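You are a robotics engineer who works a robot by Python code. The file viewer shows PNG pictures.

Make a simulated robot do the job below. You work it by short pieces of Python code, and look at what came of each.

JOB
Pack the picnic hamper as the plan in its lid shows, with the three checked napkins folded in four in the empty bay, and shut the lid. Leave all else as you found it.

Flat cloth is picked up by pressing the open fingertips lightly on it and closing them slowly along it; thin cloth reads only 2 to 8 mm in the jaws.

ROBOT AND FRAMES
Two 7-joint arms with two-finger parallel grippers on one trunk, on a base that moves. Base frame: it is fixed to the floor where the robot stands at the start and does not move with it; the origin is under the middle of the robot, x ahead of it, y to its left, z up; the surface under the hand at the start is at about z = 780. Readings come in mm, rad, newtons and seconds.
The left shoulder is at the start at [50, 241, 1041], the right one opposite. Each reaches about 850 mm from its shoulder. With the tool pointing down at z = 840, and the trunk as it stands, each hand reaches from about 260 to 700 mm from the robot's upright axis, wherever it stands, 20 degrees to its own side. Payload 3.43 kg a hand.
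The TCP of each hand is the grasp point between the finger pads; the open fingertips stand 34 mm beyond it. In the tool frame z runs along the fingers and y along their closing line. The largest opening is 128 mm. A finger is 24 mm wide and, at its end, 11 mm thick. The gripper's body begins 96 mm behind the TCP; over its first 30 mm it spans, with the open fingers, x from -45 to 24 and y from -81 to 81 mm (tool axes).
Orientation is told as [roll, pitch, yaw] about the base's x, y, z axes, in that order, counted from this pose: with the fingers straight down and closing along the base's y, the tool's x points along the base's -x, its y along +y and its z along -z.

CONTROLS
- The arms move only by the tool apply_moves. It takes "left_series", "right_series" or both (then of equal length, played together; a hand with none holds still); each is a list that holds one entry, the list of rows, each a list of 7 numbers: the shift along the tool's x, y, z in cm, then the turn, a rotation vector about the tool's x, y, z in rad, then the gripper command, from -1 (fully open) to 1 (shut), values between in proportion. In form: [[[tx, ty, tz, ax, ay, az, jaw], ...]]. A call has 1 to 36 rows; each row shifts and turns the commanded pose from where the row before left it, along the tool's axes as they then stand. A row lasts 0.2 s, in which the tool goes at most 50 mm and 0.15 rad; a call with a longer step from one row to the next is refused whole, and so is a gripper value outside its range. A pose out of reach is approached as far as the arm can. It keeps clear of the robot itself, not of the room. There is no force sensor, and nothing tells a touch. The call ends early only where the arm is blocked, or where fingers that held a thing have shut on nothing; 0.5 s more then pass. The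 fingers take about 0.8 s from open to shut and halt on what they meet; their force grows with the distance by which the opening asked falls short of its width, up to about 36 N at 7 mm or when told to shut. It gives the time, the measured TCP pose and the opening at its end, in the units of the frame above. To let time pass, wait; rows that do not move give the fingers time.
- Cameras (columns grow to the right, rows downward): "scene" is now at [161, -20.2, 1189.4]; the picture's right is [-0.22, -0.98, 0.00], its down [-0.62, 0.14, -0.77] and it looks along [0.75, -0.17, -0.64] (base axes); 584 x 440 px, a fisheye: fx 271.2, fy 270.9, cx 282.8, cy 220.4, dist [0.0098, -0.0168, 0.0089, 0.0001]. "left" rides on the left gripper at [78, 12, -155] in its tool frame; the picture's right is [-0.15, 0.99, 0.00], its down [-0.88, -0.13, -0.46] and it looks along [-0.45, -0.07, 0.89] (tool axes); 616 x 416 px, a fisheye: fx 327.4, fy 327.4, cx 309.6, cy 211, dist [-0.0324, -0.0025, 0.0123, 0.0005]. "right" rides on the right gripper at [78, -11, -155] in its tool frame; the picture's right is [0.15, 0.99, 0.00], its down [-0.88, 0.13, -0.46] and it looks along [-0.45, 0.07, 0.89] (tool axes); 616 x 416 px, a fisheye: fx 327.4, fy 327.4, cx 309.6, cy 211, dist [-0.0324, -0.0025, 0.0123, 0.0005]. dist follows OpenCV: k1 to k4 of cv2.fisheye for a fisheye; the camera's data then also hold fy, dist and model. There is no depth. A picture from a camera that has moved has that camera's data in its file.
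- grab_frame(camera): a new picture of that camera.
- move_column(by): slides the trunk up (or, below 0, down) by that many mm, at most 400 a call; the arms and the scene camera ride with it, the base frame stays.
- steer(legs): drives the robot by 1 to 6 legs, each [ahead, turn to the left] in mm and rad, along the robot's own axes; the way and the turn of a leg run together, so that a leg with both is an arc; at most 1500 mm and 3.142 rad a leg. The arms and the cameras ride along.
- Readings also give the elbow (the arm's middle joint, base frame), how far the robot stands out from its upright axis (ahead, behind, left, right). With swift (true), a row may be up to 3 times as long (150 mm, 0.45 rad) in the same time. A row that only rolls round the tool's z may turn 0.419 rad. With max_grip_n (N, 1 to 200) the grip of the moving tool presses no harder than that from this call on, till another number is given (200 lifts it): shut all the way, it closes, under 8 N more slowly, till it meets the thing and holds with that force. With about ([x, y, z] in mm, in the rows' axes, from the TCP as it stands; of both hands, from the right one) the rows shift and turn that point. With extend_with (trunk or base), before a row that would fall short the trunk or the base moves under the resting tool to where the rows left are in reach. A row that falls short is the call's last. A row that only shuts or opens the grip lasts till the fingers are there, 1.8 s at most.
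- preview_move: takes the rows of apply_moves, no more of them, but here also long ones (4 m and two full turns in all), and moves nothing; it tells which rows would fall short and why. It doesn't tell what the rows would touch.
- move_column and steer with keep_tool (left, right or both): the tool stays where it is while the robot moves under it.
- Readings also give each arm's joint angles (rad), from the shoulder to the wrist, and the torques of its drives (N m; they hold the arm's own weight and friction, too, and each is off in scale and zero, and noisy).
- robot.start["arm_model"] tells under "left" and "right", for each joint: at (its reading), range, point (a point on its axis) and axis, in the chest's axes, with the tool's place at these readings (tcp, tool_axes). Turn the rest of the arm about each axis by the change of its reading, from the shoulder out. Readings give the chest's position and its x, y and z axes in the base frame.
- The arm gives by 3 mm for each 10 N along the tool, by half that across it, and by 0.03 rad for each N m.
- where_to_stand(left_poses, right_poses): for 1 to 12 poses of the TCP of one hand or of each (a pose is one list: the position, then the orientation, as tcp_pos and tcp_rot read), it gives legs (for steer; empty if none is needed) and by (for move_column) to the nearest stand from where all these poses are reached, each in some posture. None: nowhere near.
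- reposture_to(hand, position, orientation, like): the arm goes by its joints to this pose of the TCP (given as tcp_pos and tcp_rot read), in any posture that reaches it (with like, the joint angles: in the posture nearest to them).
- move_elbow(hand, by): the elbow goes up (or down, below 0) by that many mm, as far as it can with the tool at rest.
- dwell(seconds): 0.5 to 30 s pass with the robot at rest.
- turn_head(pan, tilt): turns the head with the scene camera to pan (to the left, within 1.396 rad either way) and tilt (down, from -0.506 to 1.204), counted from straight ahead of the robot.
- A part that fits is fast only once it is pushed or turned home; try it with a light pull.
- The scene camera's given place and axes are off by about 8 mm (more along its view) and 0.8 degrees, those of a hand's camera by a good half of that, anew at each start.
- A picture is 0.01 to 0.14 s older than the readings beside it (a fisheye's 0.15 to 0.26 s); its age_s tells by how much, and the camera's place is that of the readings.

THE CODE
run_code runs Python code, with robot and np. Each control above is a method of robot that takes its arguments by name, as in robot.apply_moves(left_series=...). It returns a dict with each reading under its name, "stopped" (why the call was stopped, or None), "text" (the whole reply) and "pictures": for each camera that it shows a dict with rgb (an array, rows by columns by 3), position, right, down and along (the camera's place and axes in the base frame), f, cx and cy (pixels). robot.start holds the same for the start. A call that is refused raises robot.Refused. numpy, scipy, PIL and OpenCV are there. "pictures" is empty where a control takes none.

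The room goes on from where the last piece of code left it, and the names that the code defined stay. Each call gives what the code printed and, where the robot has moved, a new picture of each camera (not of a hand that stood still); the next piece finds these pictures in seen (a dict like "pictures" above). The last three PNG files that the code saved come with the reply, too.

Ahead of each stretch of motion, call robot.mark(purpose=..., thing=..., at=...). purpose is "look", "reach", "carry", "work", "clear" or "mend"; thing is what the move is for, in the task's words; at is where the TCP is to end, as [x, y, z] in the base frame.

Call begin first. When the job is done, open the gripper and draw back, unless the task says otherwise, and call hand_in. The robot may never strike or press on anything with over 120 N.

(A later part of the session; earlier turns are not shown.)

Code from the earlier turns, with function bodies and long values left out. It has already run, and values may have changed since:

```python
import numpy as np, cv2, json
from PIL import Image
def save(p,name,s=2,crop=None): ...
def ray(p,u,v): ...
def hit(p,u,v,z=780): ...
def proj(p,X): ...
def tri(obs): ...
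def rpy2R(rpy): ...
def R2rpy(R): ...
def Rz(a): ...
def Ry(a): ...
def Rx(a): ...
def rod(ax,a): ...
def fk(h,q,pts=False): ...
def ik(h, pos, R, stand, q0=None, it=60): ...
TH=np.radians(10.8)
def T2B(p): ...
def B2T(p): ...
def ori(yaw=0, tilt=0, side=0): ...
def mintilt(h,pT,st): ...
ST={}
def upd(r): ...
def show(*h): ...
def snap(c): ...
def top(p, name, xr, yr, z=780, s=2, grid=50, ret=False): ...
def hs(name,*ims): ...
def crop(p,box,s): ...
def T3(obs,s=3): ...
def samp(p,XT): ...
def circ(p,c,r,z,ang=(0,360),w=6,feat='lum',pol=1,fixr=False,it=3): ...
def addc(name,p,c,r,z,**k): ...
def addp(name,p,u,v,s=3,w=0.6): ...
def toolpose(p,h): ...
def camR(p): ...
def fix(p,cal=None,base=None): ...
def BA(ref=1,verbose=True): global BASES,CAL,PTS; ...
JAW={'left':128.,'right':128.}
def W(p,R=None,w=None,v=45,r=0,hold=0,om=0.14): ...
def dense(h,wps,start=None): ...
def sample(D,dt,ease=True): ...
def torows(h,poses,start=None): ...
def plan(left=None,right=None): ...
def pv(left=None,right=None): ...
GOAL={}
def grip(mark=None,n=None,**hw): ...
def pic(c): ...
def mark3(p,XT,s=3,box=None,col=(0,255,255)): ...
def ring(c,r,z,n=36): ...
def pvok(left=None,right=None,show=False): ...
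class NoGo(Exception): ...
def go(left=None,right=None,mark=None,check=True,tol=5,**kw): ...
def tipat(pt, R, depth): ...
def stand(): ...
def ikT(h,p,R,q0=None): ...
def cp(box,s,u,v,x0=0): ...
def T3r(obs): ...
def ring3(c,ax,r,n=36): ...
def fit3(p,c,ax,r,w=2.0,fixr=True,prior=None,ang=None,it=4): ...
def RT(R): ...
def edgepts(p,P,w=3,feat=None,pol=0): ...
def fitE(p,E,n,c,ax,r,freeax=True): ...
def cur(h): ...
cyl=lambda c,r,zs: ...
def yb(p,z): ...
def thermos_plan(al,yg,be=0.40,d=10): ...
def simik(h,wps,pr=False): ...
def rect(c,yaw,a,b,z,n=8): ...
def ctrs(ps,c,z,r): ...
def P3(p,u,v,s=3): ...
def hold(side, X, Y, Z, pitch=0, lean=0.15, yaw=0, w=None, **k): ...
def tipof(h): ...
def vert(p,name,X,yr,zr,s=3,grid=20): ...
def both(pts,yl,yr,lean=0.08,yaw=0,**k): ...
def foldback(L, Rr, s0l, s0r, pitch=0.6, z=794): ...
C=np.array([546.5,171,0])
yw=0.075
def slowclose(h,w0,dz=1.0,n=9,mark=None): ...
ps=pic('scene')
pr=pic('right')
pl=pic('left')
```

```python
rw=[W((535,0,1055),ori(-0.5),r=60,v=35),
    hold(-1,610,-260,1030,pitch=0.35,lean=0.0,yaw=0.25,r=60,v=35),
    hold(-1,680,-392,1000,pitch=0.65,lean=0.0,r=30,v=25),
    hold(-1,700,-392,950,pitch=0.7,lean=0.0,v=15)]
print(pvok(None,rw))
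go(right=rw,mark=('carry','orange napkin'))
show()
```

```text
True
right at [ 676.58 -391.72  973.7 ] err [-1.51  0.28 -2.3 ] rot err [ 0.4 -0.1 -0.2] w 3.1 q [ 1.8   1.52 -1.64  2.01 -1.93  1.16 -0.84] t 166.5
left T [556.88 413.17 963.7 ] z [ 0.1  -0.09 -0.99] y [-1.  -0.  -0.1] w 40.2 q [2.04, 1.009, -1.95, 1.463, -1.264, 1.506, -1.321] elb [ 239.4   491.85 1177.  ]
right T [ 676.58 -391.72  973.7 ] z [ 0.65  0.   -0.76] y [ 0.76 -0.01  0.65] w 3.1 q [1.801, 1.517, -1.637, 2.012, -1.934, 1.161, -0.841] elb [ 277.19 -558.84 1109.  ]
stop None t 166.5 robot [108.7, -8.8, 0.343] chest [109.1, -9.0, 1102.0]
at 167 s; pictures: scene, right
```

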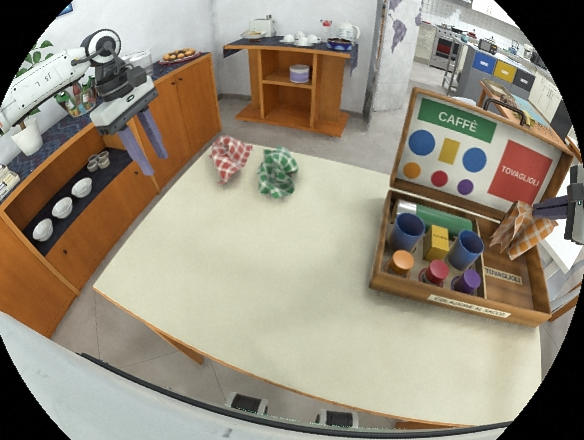

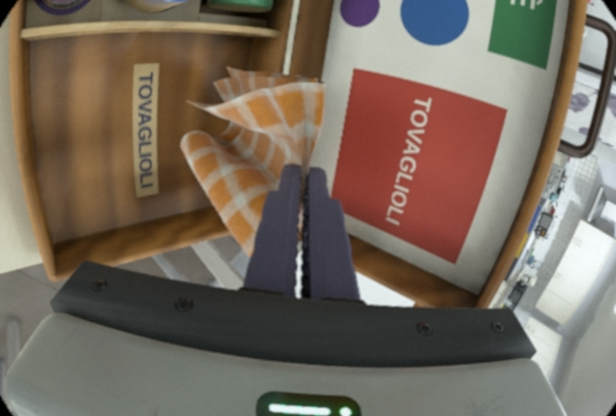

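```python
ps=pic('scene'); pr=pic('right')
hs('h.png',crop(ps,(430,150,584,340),5))
save(pr,'r.png',2)
```

```text
at 167 s; pictures: h.png, r.png
```

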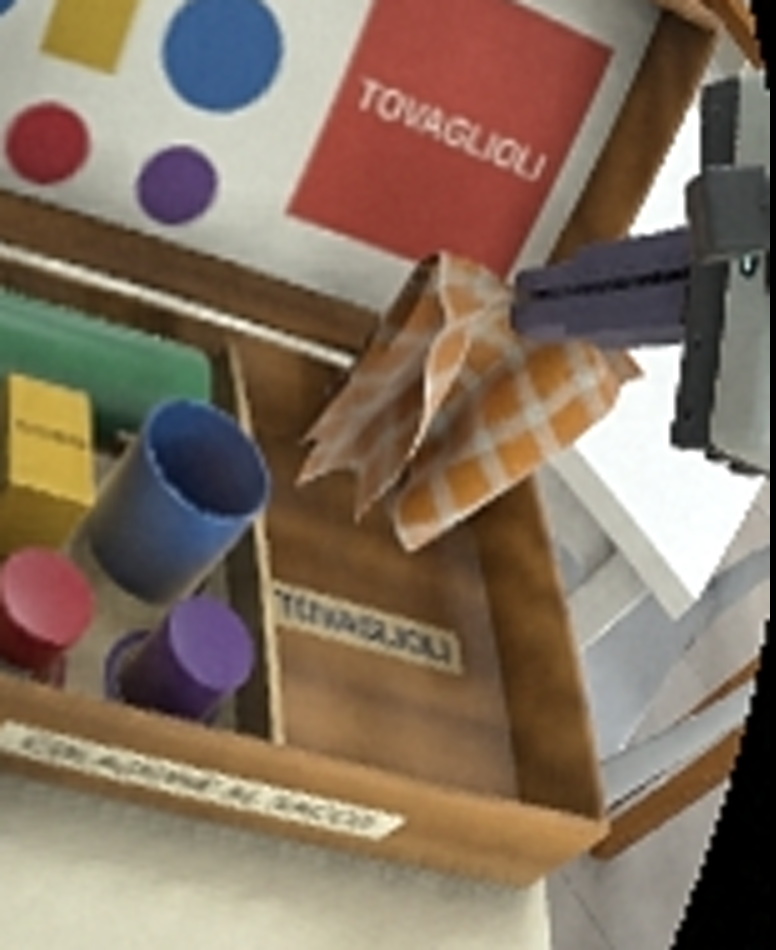

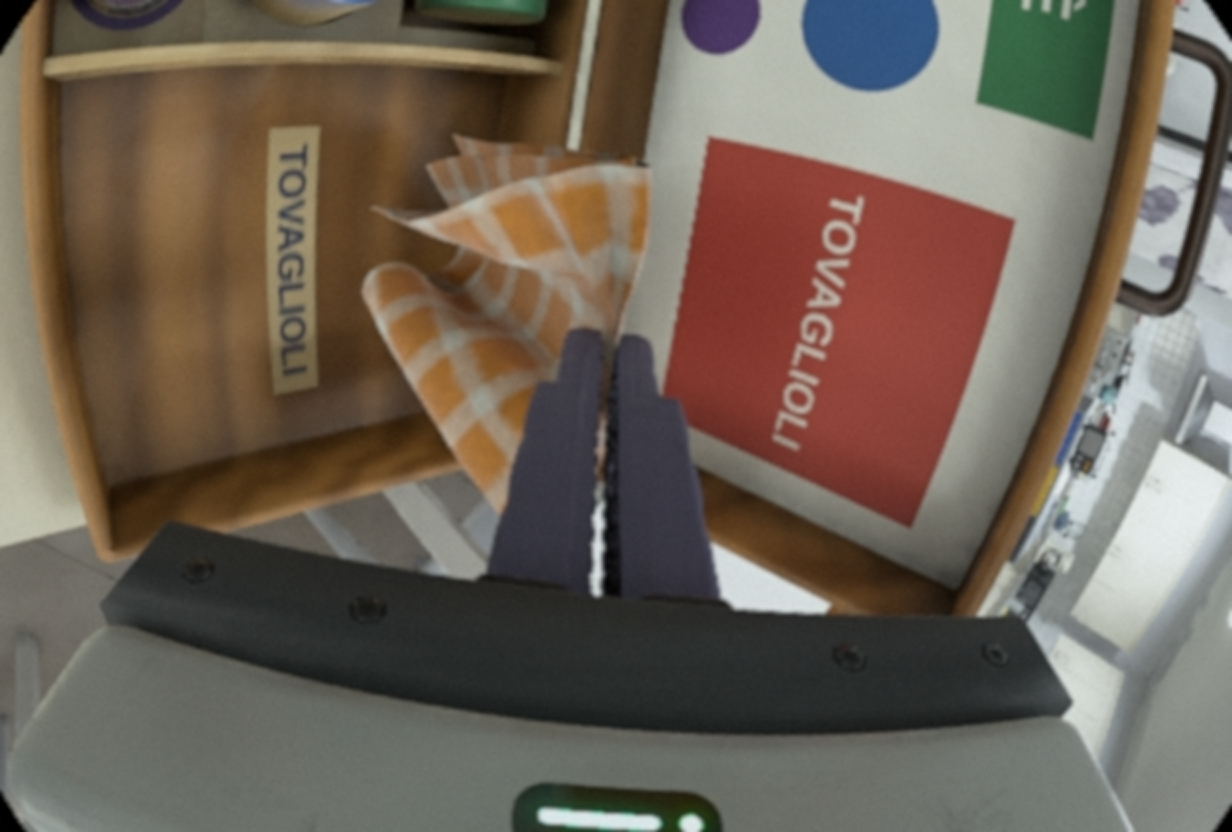

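```python
def S(u,v,o=(430,150),s=5): return (o[0]+(u+0.5)/s-0.5,o[1]+(v+0.5)/s-0.5)
for n,a,b in(('A',(303,443),(455,136)),('B',(298,484),(428,166)),('C',(360,520),(372,207)),('D',(408,550),(368,280))):
    print(n,T3r([(ps,*S(*a)),(pr,*S(*b,o=(0,0),s=2))]))
print(tipof('right'))
print(hit(pr,*S(300,60,(0,0),2),835))
top(pr,'t.png',(500,780),(-520,-270),788,3,grid=20)
```

```text
A (array([ 699.45, -331.53,  830.7 ]), [0.6, 0.6])
B (array([ 701.92, -347.95,  801.47]), [0.2, 0.2])
C (array([ 664.32, -361.98,  828.44]), [0.6, 0.6])
D (array([ 665.06, -397.85,  820.1 ]), [2.9, 2.9])
[ 698.57 -391.62  947.76]
[ 672.94 -177.38  835.  ]
at 167 s; pictures: t.png
```

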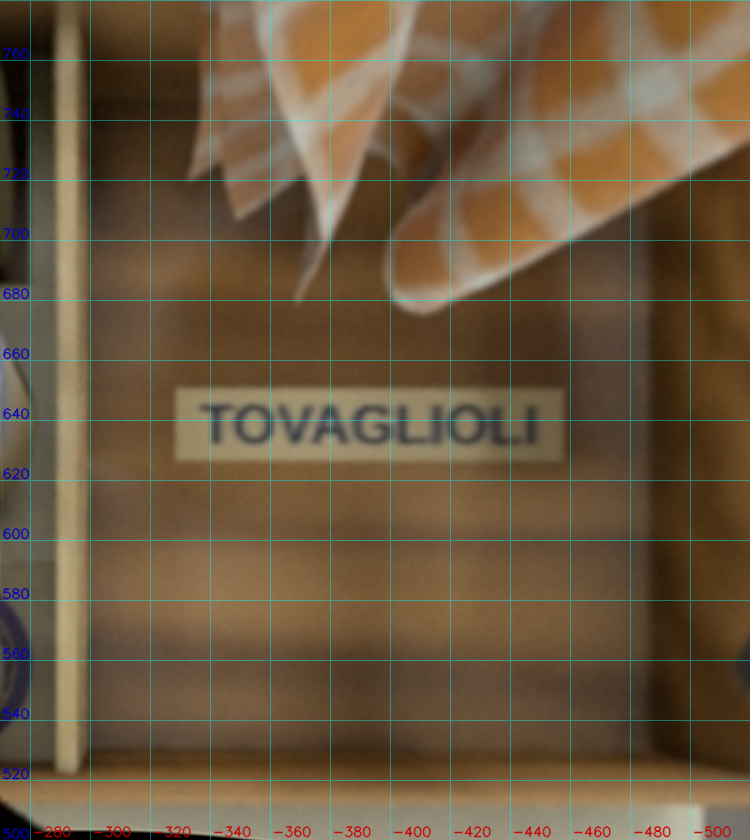

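```python
rw=[hold(-1,590,-392,958,pitch=0.0,lean=0,v=25,r=15),
    hold(-1,598,-392,928,pitch=-0.2,lean=0,v=15,r=15),
    hold(-1,648,-392,878,pitch=-0.2,lean=0,v=15)]
go(right=rw,mark=('carry','orange napkin'))
ps=pic('scene'); pr=pic('right')
hs('h.png',crop(ps,(430,190,584,340),6))
save(pr,'r.png',2)
```

```text
right at [ 654.72 -392.13  911.2 ] err [-0.04 -0.13 -0.12] rot err [-0.4 -0.3  0.3] w 3.1 q [ 1.77  0.99 -1.76  1.2  -1.4   1.78 -1.21] t 170.4
at 171 s; pictures: scene, right, h.png, r.png
```

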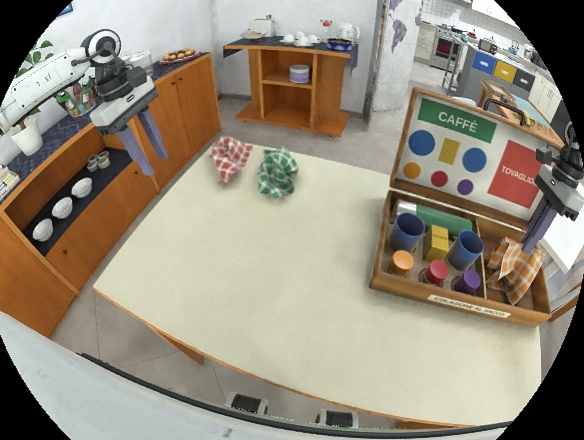

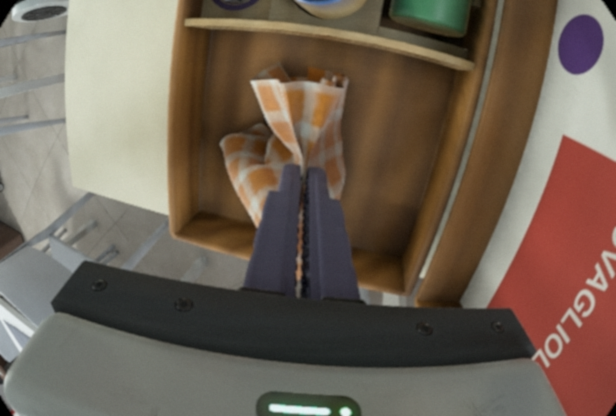

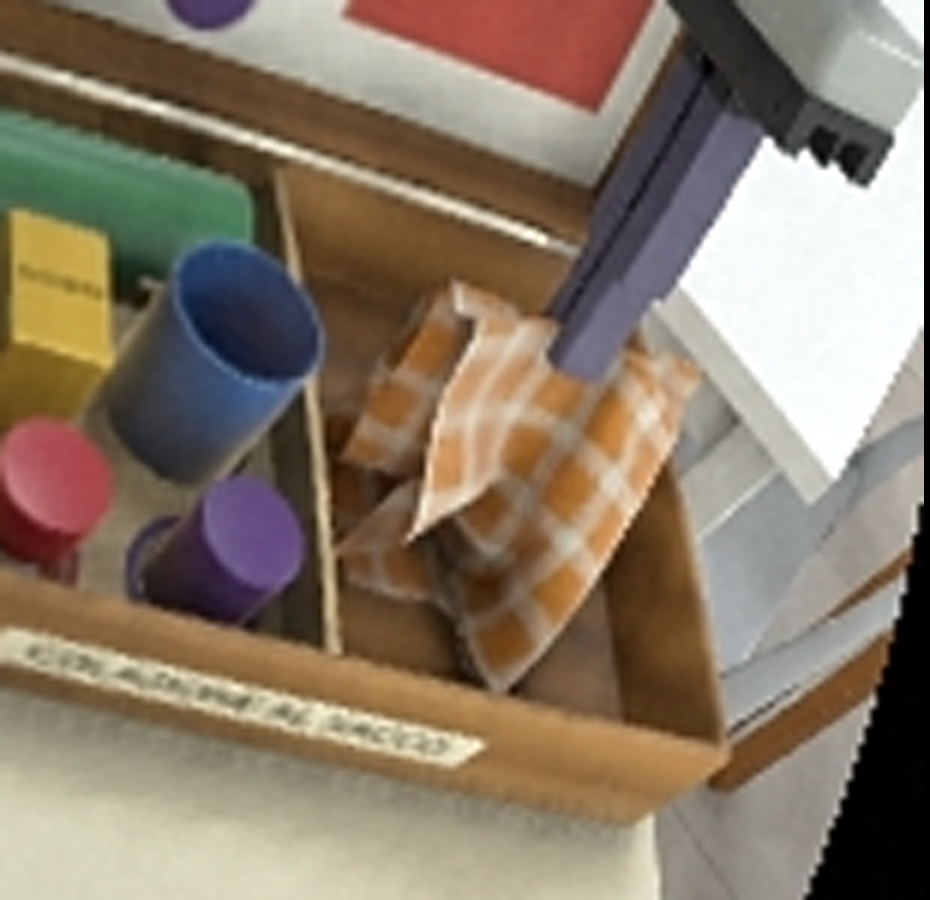

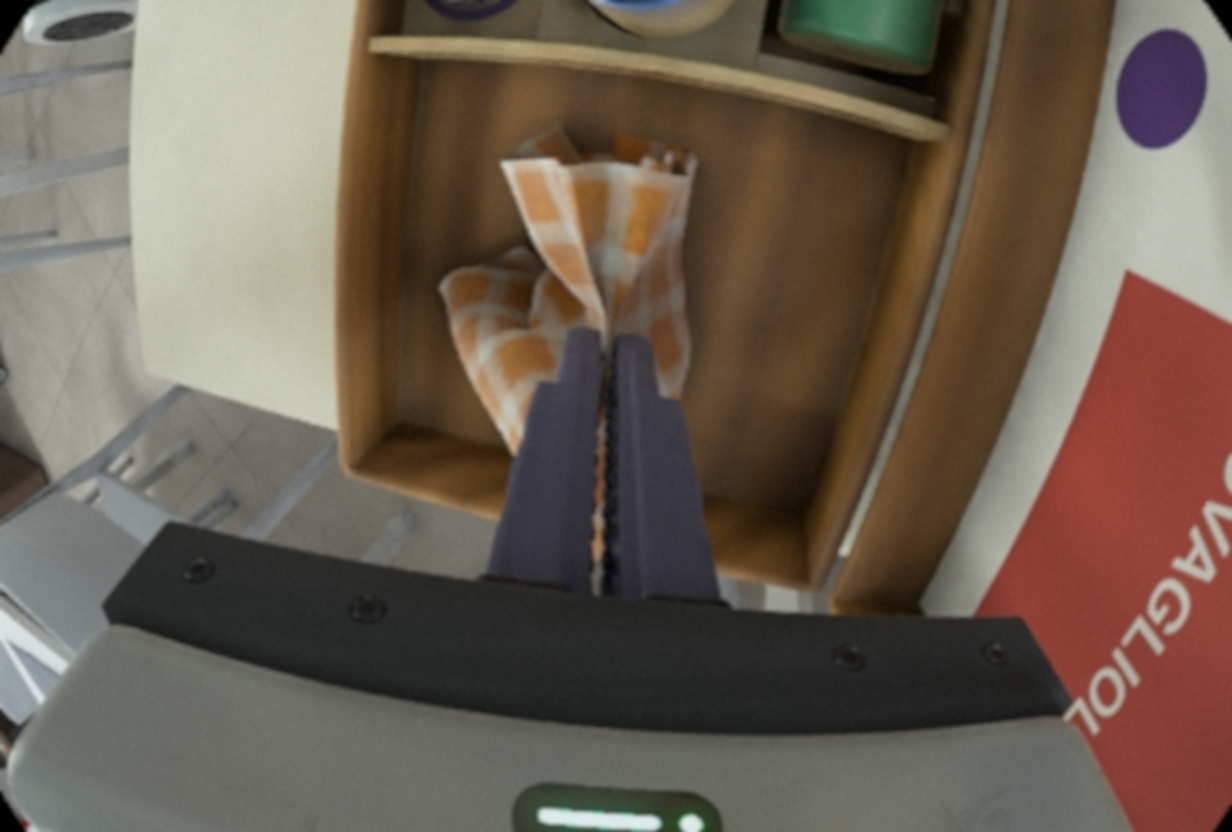

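```python
print('red bl',T3r([(ps,*S(343,14,(430,190),6)),(pr,*S(1127,270,(0,0),2))]))
print('purple',T3r([(ps,*S(208,-2,(430,190),6)),(pr,*S(1162,88,(0,0),2))]))
print('red br',hit(ps,*S(597,113,(430,190),6),900))
```

```text
red bl (array([ 808.02, -317.3 ,  876.18]), [1.3, 1.3])
purple (array([ 809.88, -253.9 ,  863.52]), [2.0, 2.0])
red br [ 839.35 -281.32  900.  ]
at 171 s; pictures: none, as the robot has not moved
```

```python
rw=[hold(-1,688,-392,840,pitch=-0.15,lean=0,v=15,r=15),
    hold(-1,706,-392,803,pitch=-0.1,lean=0,v=12)]
go(right=rw,mark=('carry','orange napkin'))
print(ST['right_joint torques'])
ps=pic('scene'); pr=pic('right')
hs('h.png',crop(ps,(430,190,584,340),6))
save(pr,'r.png',2)
```

```text
right at [ 708.93 -391.88  836.8 ] err [-0.47  0.12 -0.03] rot err [0.3 0.4 0. ] w 3.1 q [ 1.6   0.87 -1.75  0.97 -1.43  1.55 -1.32] t 172.7
[15.22, -0.72, 4.89, 0.05, 0.05, 0.08, 0.05]
at 173 s; pictures: scene, right, h.png, r.png
```

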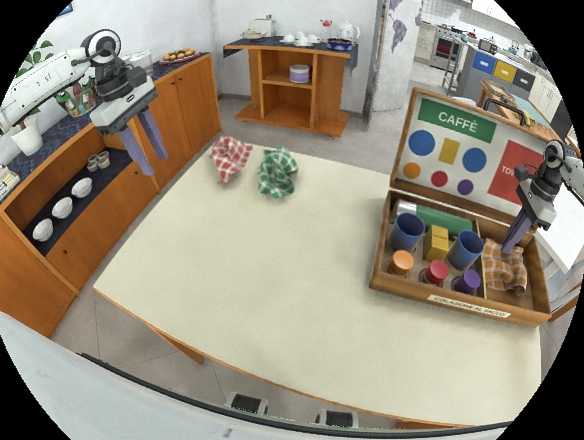

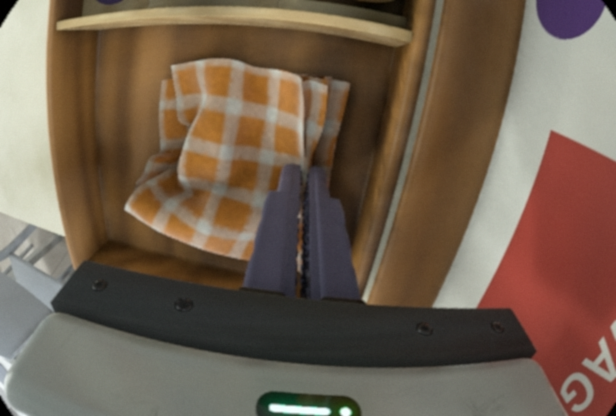

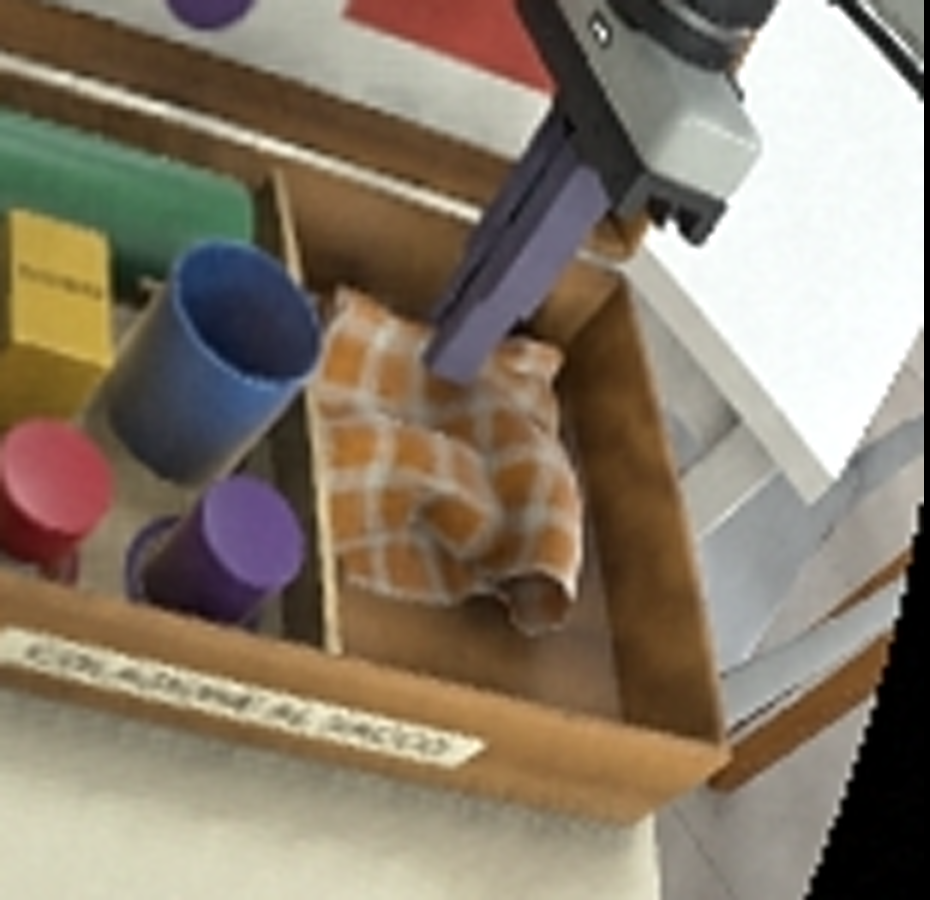

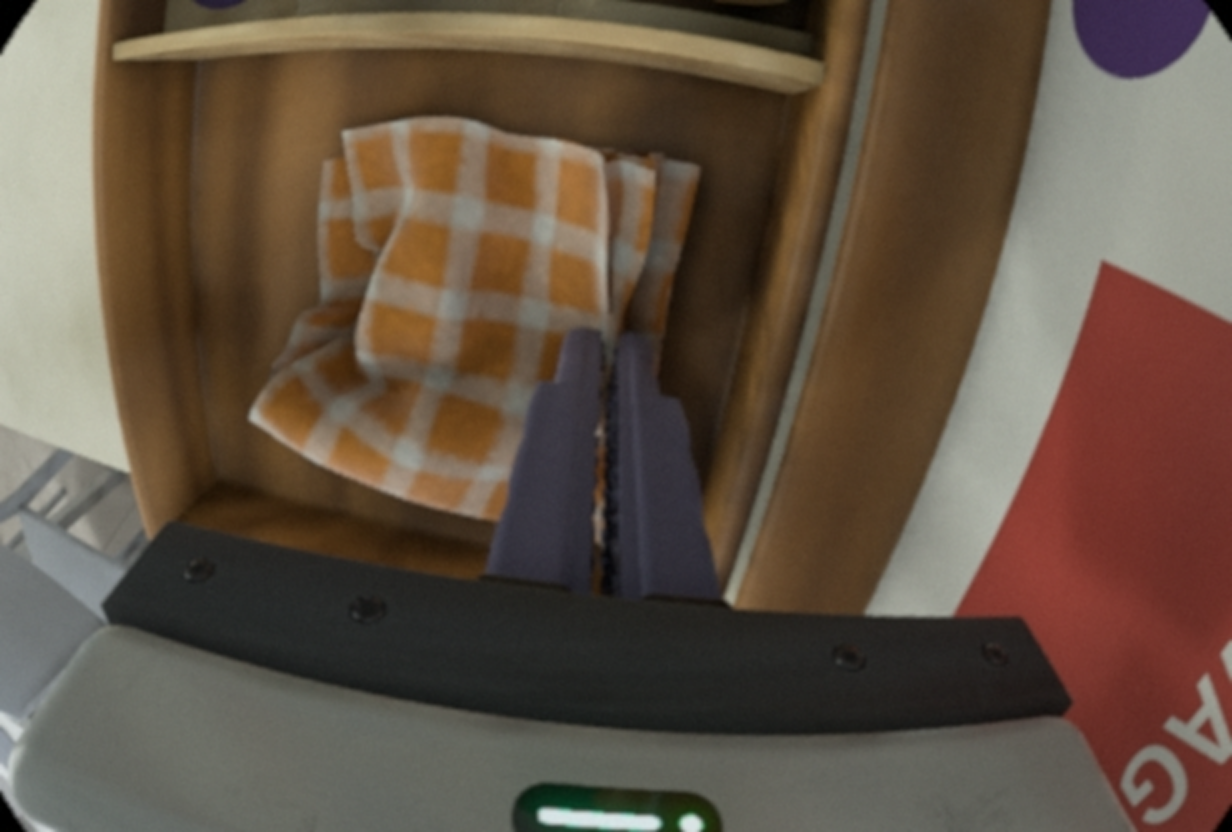

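```python
grip(right=22,mark=('clear','orange napkin'))
go(right=[hold(-1,704,-392,840,pitch=-0.05,lean=0,v=20,r=15),hold(-1,650,-392,890,pitch=0.1,lean=0,v=25)],mark=('clear','orange napkin'))
ps=pic('scene'); pr=pic('right')
hs('h.png',crop(ps,(450,200,570,320),8))
save(pr,'r.png',2)
top(pr,'t.png',(520,770),(-500,-280),795,4,grid=20)
```

```text
right grip 22.2 [ 708.93 -391.88  836.9 ] None
right at [ 645.81 -391.85  923.3 ] err [-0.79  0.15 -0.53] rot err [-0.1 -0.3  0. ] w 22.2 q [ 1.86  1.24 -1.76  1.61 -1.53  1.57 -1.05] t 175.7
at 176 s; pictures: scene, right, h.png, r.png, t.png
```

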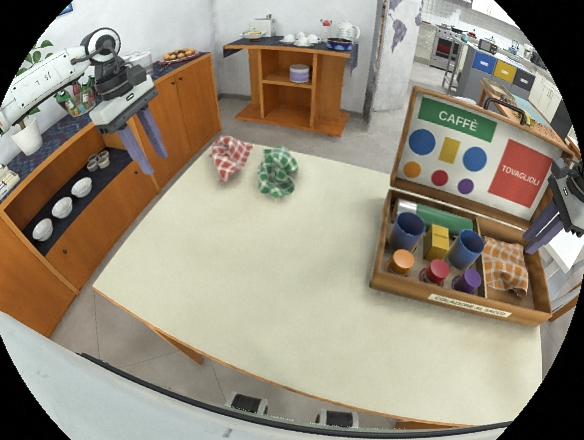

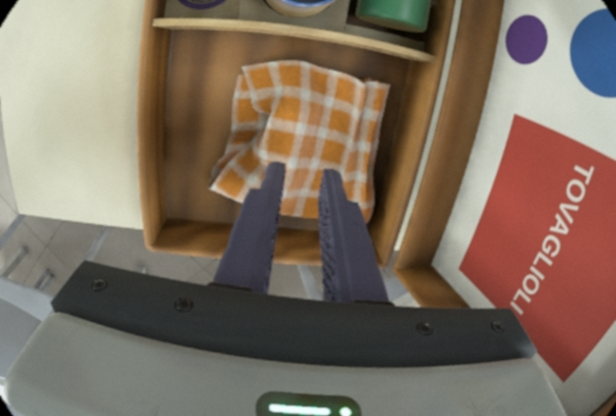

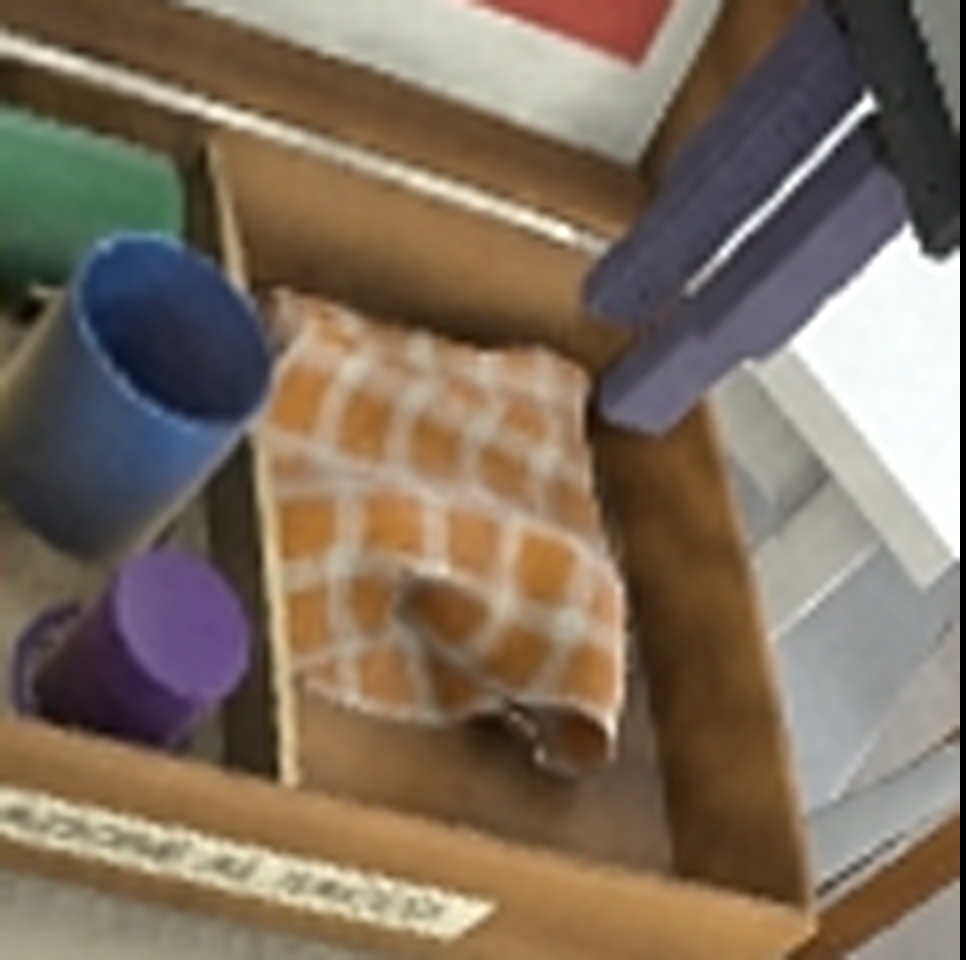

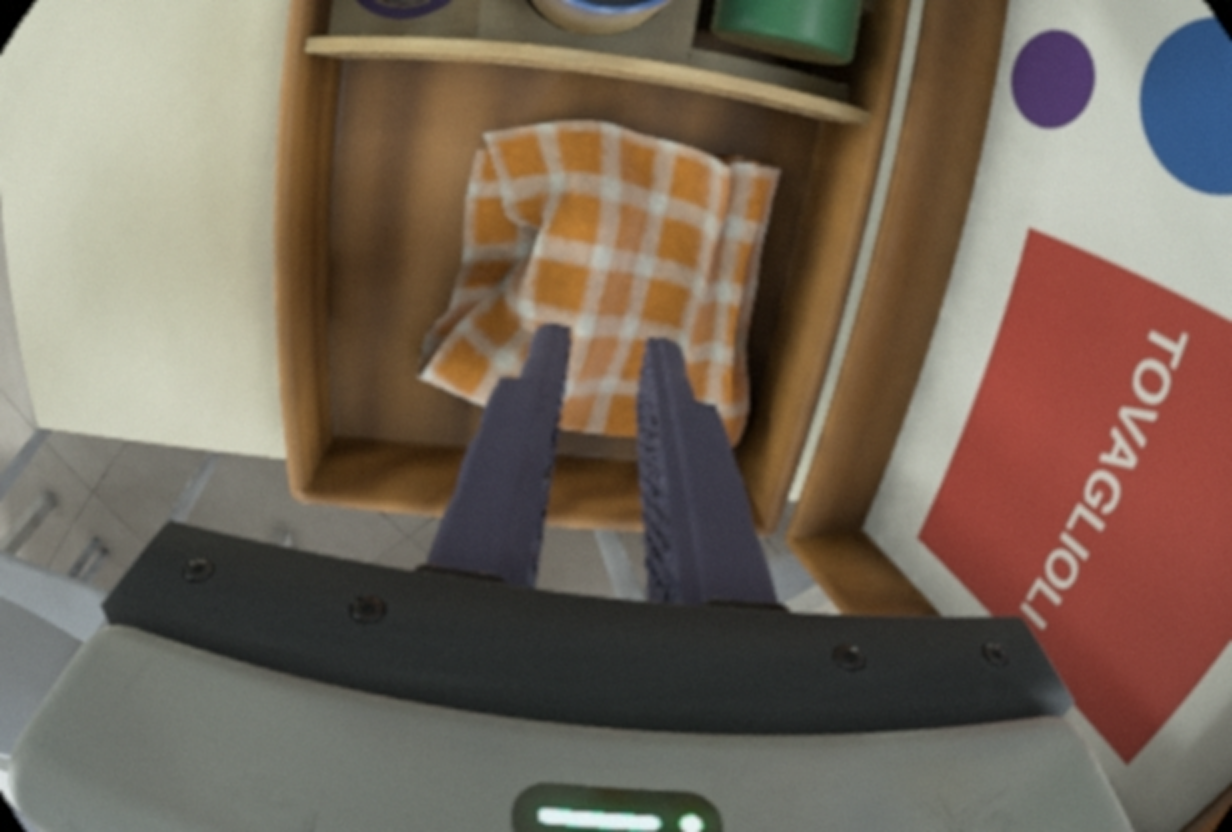

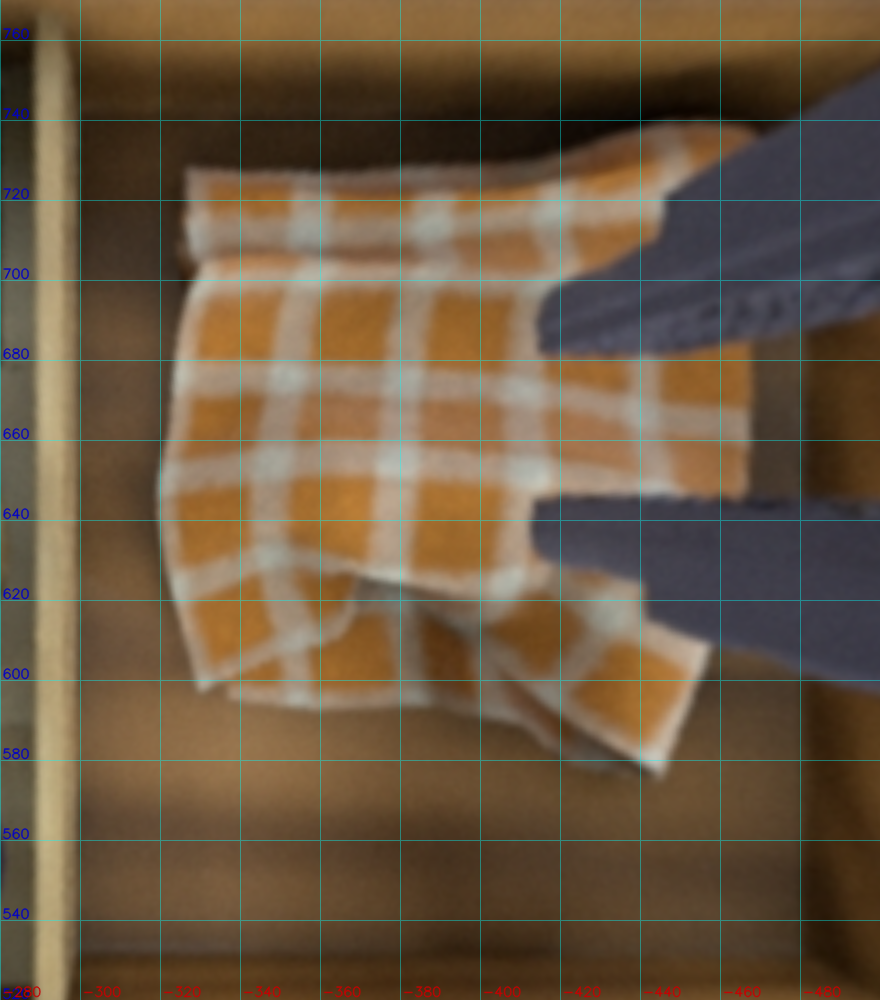

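```python
ps=pic('scene'); pr=pic('right')
hs('h.png',crop(ps,(475,230,540,305),13))
hs('r.png',crop(pr,(200,50,400,230),5))
for z in (795,810,820):
    pass
a=[top(ps,None,(560,750),(-480,-300),z,3,grid=20,ret=True)[1] for z in (800,815)]
b=[top(pr,None,(560,750),(-480,-300),z,3,grid=20,ret=True)[1] for z in (800,815)]
Image.fromarray(np.vstack([np.hstack(a),np.hstack(b)])).save('t.png')
```

```text
at 176 s; pictures: h.png, r.png, t.png
```

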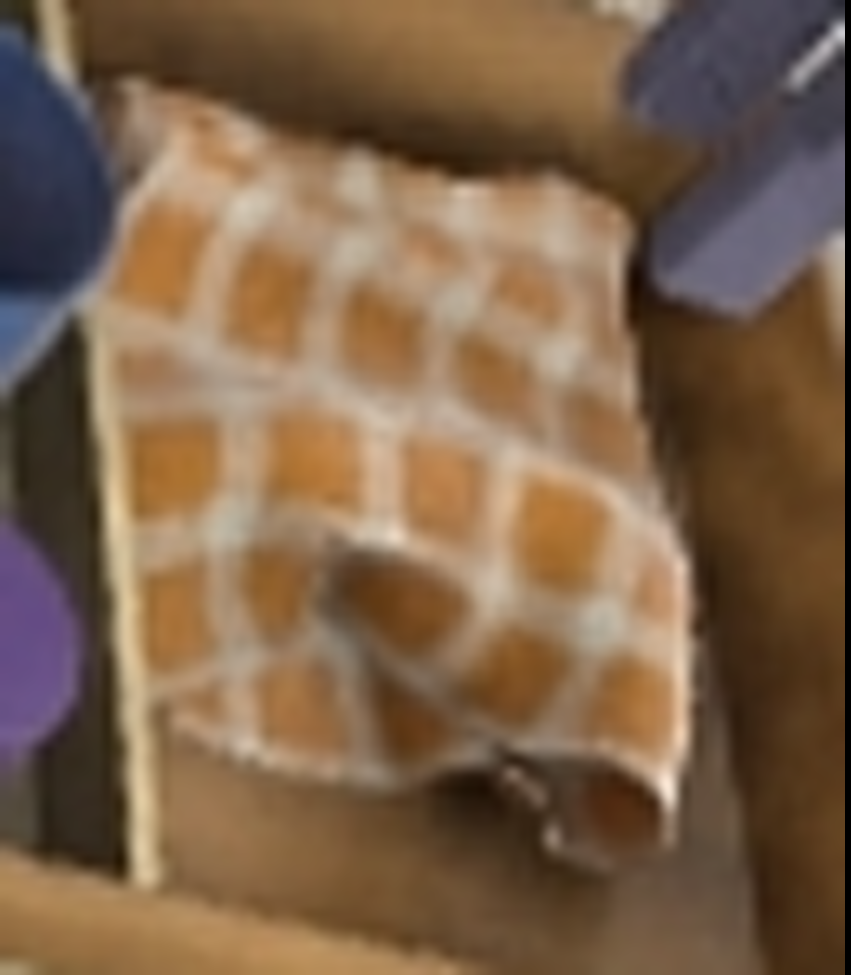

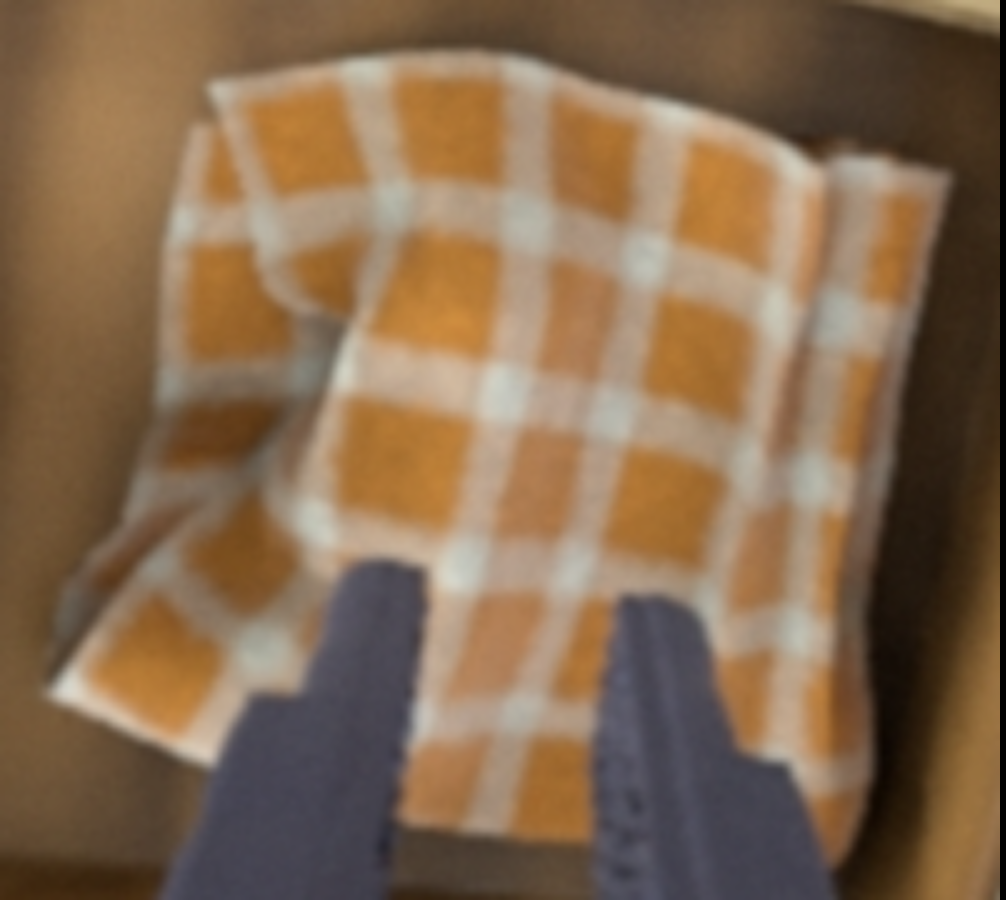

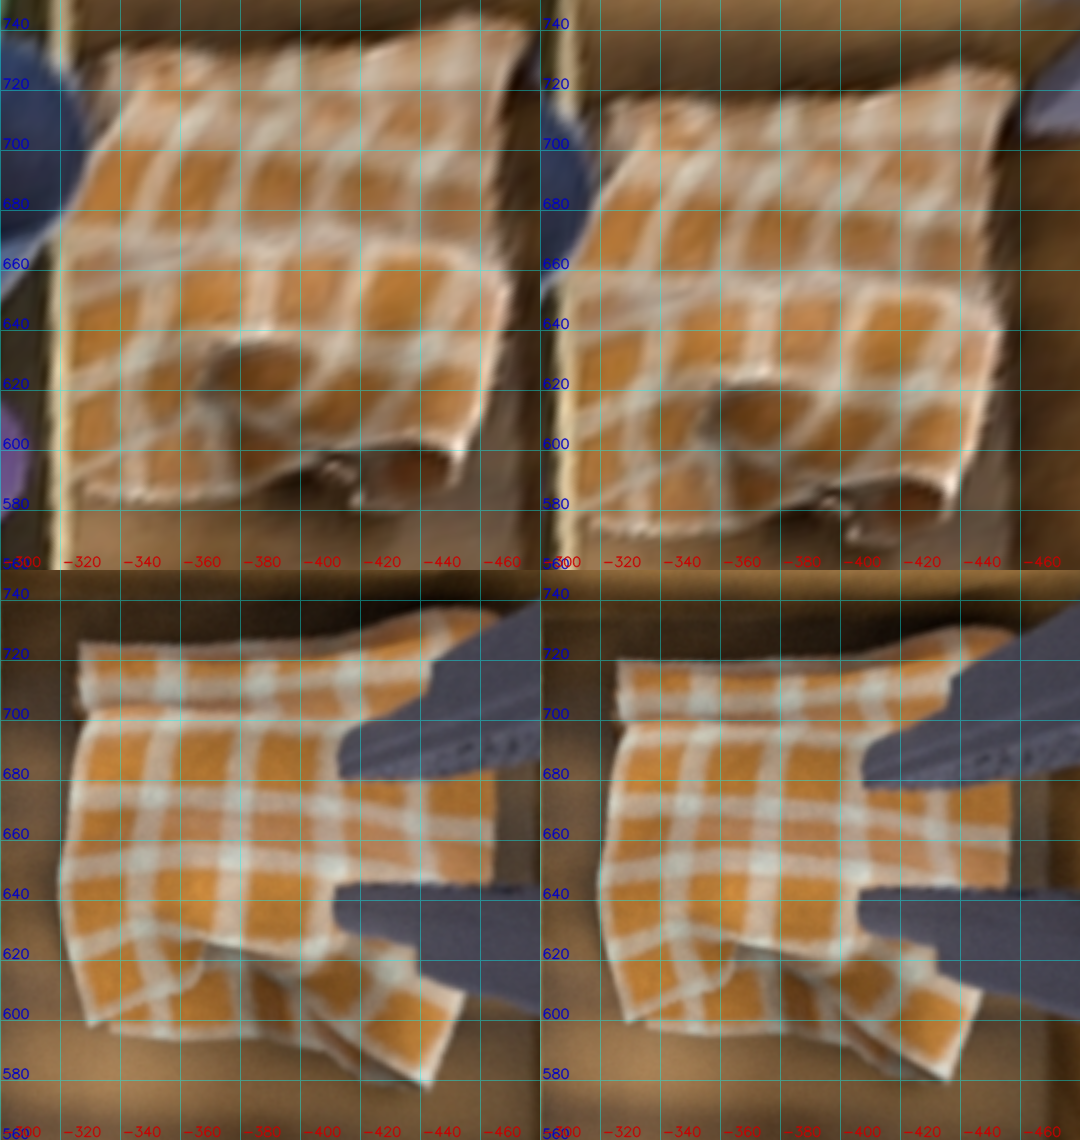

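```python
Rs=ori(-0.14)
rw=[W((612,-391,885),ori(-0.45),w=70,r=20,v=25,om=0.2 if False else 0.14),W((603,-391,850),Rs,w=80,v=20,r=8),W((603,-391,828),Rs,v=10)]
go(right=rw,mark=('work','orange napkin'))
print(ST['right_joint torques'])
ps=pic('scene'); pr=pic('right')
save(pr,'r.png',2)
```

```text
right at [ 602.91 -391.    828.2 ] err [-0.09 -0.    0.2 ] rot err [-0.1  0.3 -0.1] w 79.2 q [ 1.66  1.29 -1.8   1.7  -1.56  1.43 -2.44] t 178.9
[9.96, -1.68, 5.97, 0.5, -0.04, -0.04, 0.02]
at 179 s; pictures: scene, right, r.png
```

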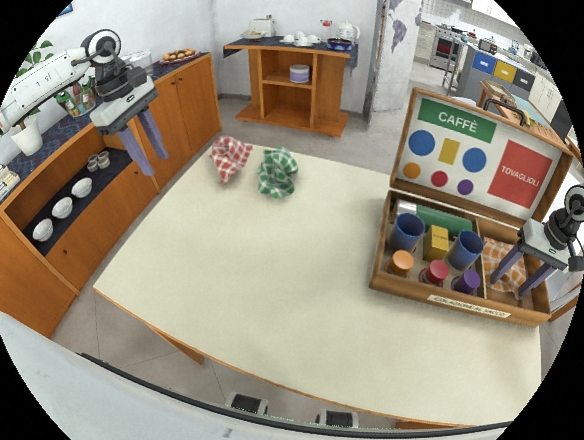

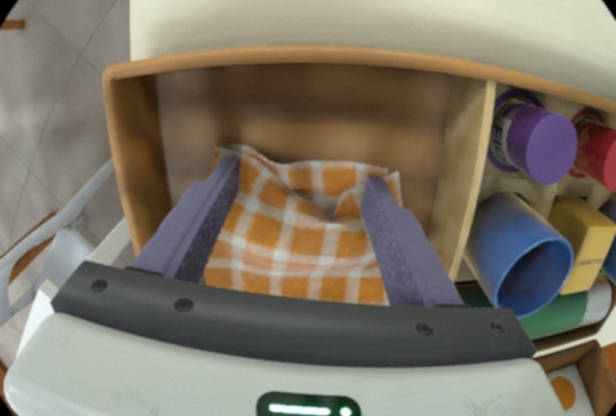

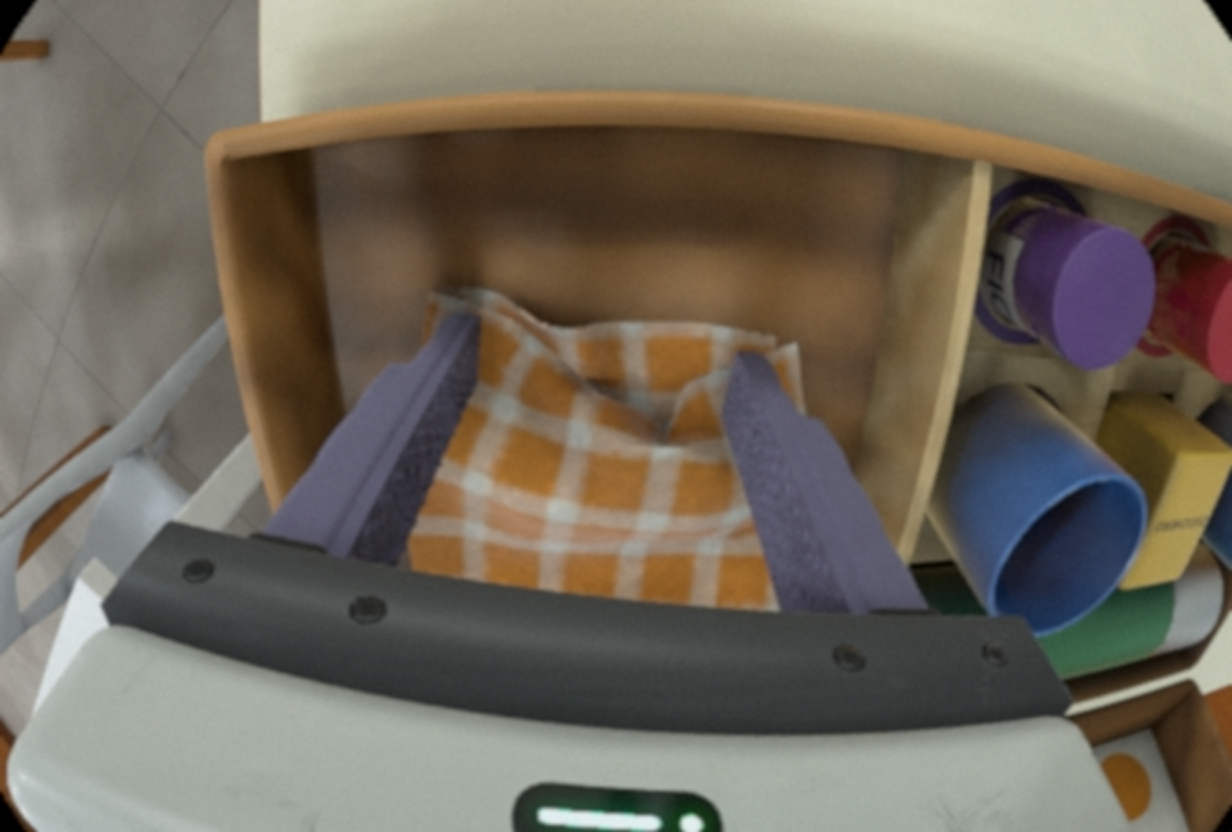

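```python
def ramp(h,w0,w1,dz=0.5,n=6,pre=0,mark=None):
    ws=np.linspace(w0,w1,n+1)[1:]
    rows=([[0,0,pre/10,0,0,0,float(1-2*w0/128)],[0,0,0.005,0,0,0,float(1-2*w0/128)]] if pre else [])+[[0,0,dz/10/n,0,0,0,float(1-2*w/128)] for w in ws]
    if mark: robot.mark(purpose=mark[0],thing=mark[1],at=ST[h+'_tcp_pos'])
    r=upd(robot.apply_moves(**{h+'_series':[rows]}))
    JAW[h]=w1
    GOAL[h]=(GOAL[h][0]+(dz+pre)*(Rz(-TH)@GOAL[h][1][:,2]),GOAL[h][1],w1)
    print(h,'w',ST[h+'_grip_width'],cur(h)[0],r['stopped'],ST[h+'_joint torques'],ST['time'])
ramp('right',80,106,dz=0.5,n=5,pre=2.5,mark=('work','orange napkin'))
pr=pic('right'); save(pr,'r.png',2)
```

```text
right w 106.1 [ 602.72 -390.96  825.4 ] None [10.4, -1.01, 6.27, 0.43, 0.01, 0.05, -0.01] 180.6
at 181 s; pictures: scene, right, r.png
```

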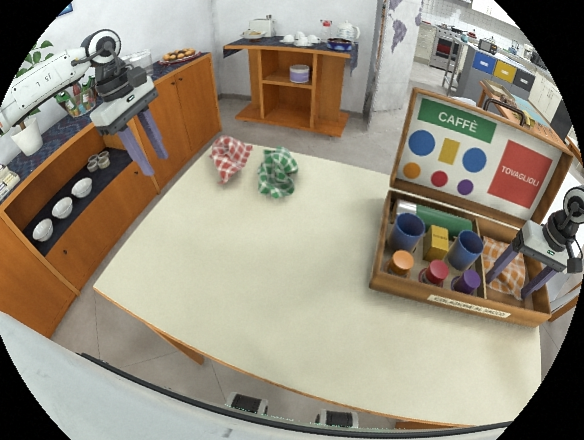

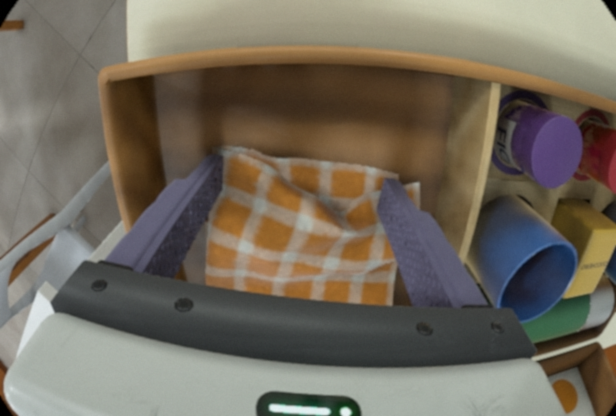

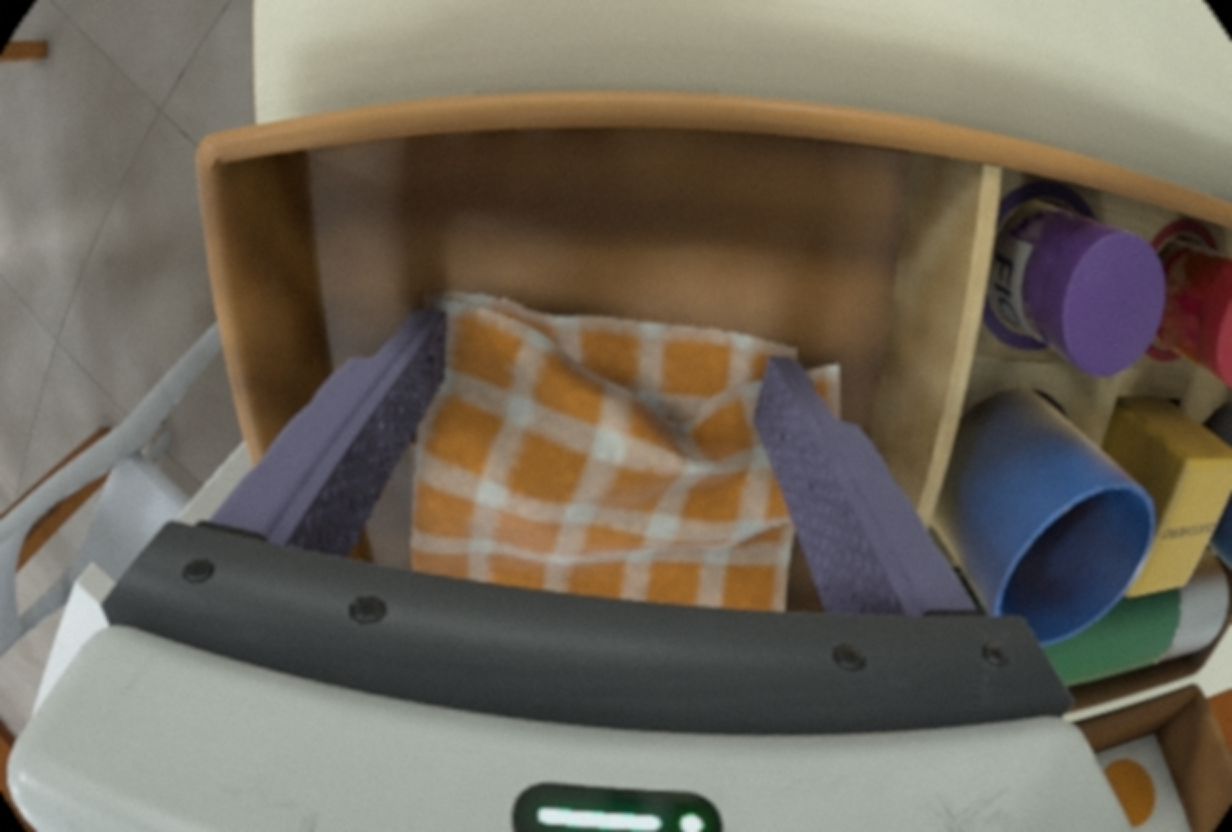

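```python
go(right=[W((592,-390.5,824.3),ori(0.05),v=5,om=0.05)],mark=('work','orange napkin'))
print(ST['right_joint torques'])
pr=pic('right'); save(pr,'r.png',2)
ps=pic('scene'); hs('h.png',crop(ps,(475,230,540,305),10))
```

```text
right at [ 592.29 -390.09  824.2 ] err [ 0.29  0.41 -0.1 ] rot err [ 0.2 -0.3 -0.5] w 106.1 q [ 1.64  1.32 -1.79  1.75 -1.58  1.42 -2.6 ] t 181.9
[10.26, -0.67, 6.09, 0.46, 0.0, 0.13, -0.05]
at 182 s; pictures: scene, right, r.png, h.png
```

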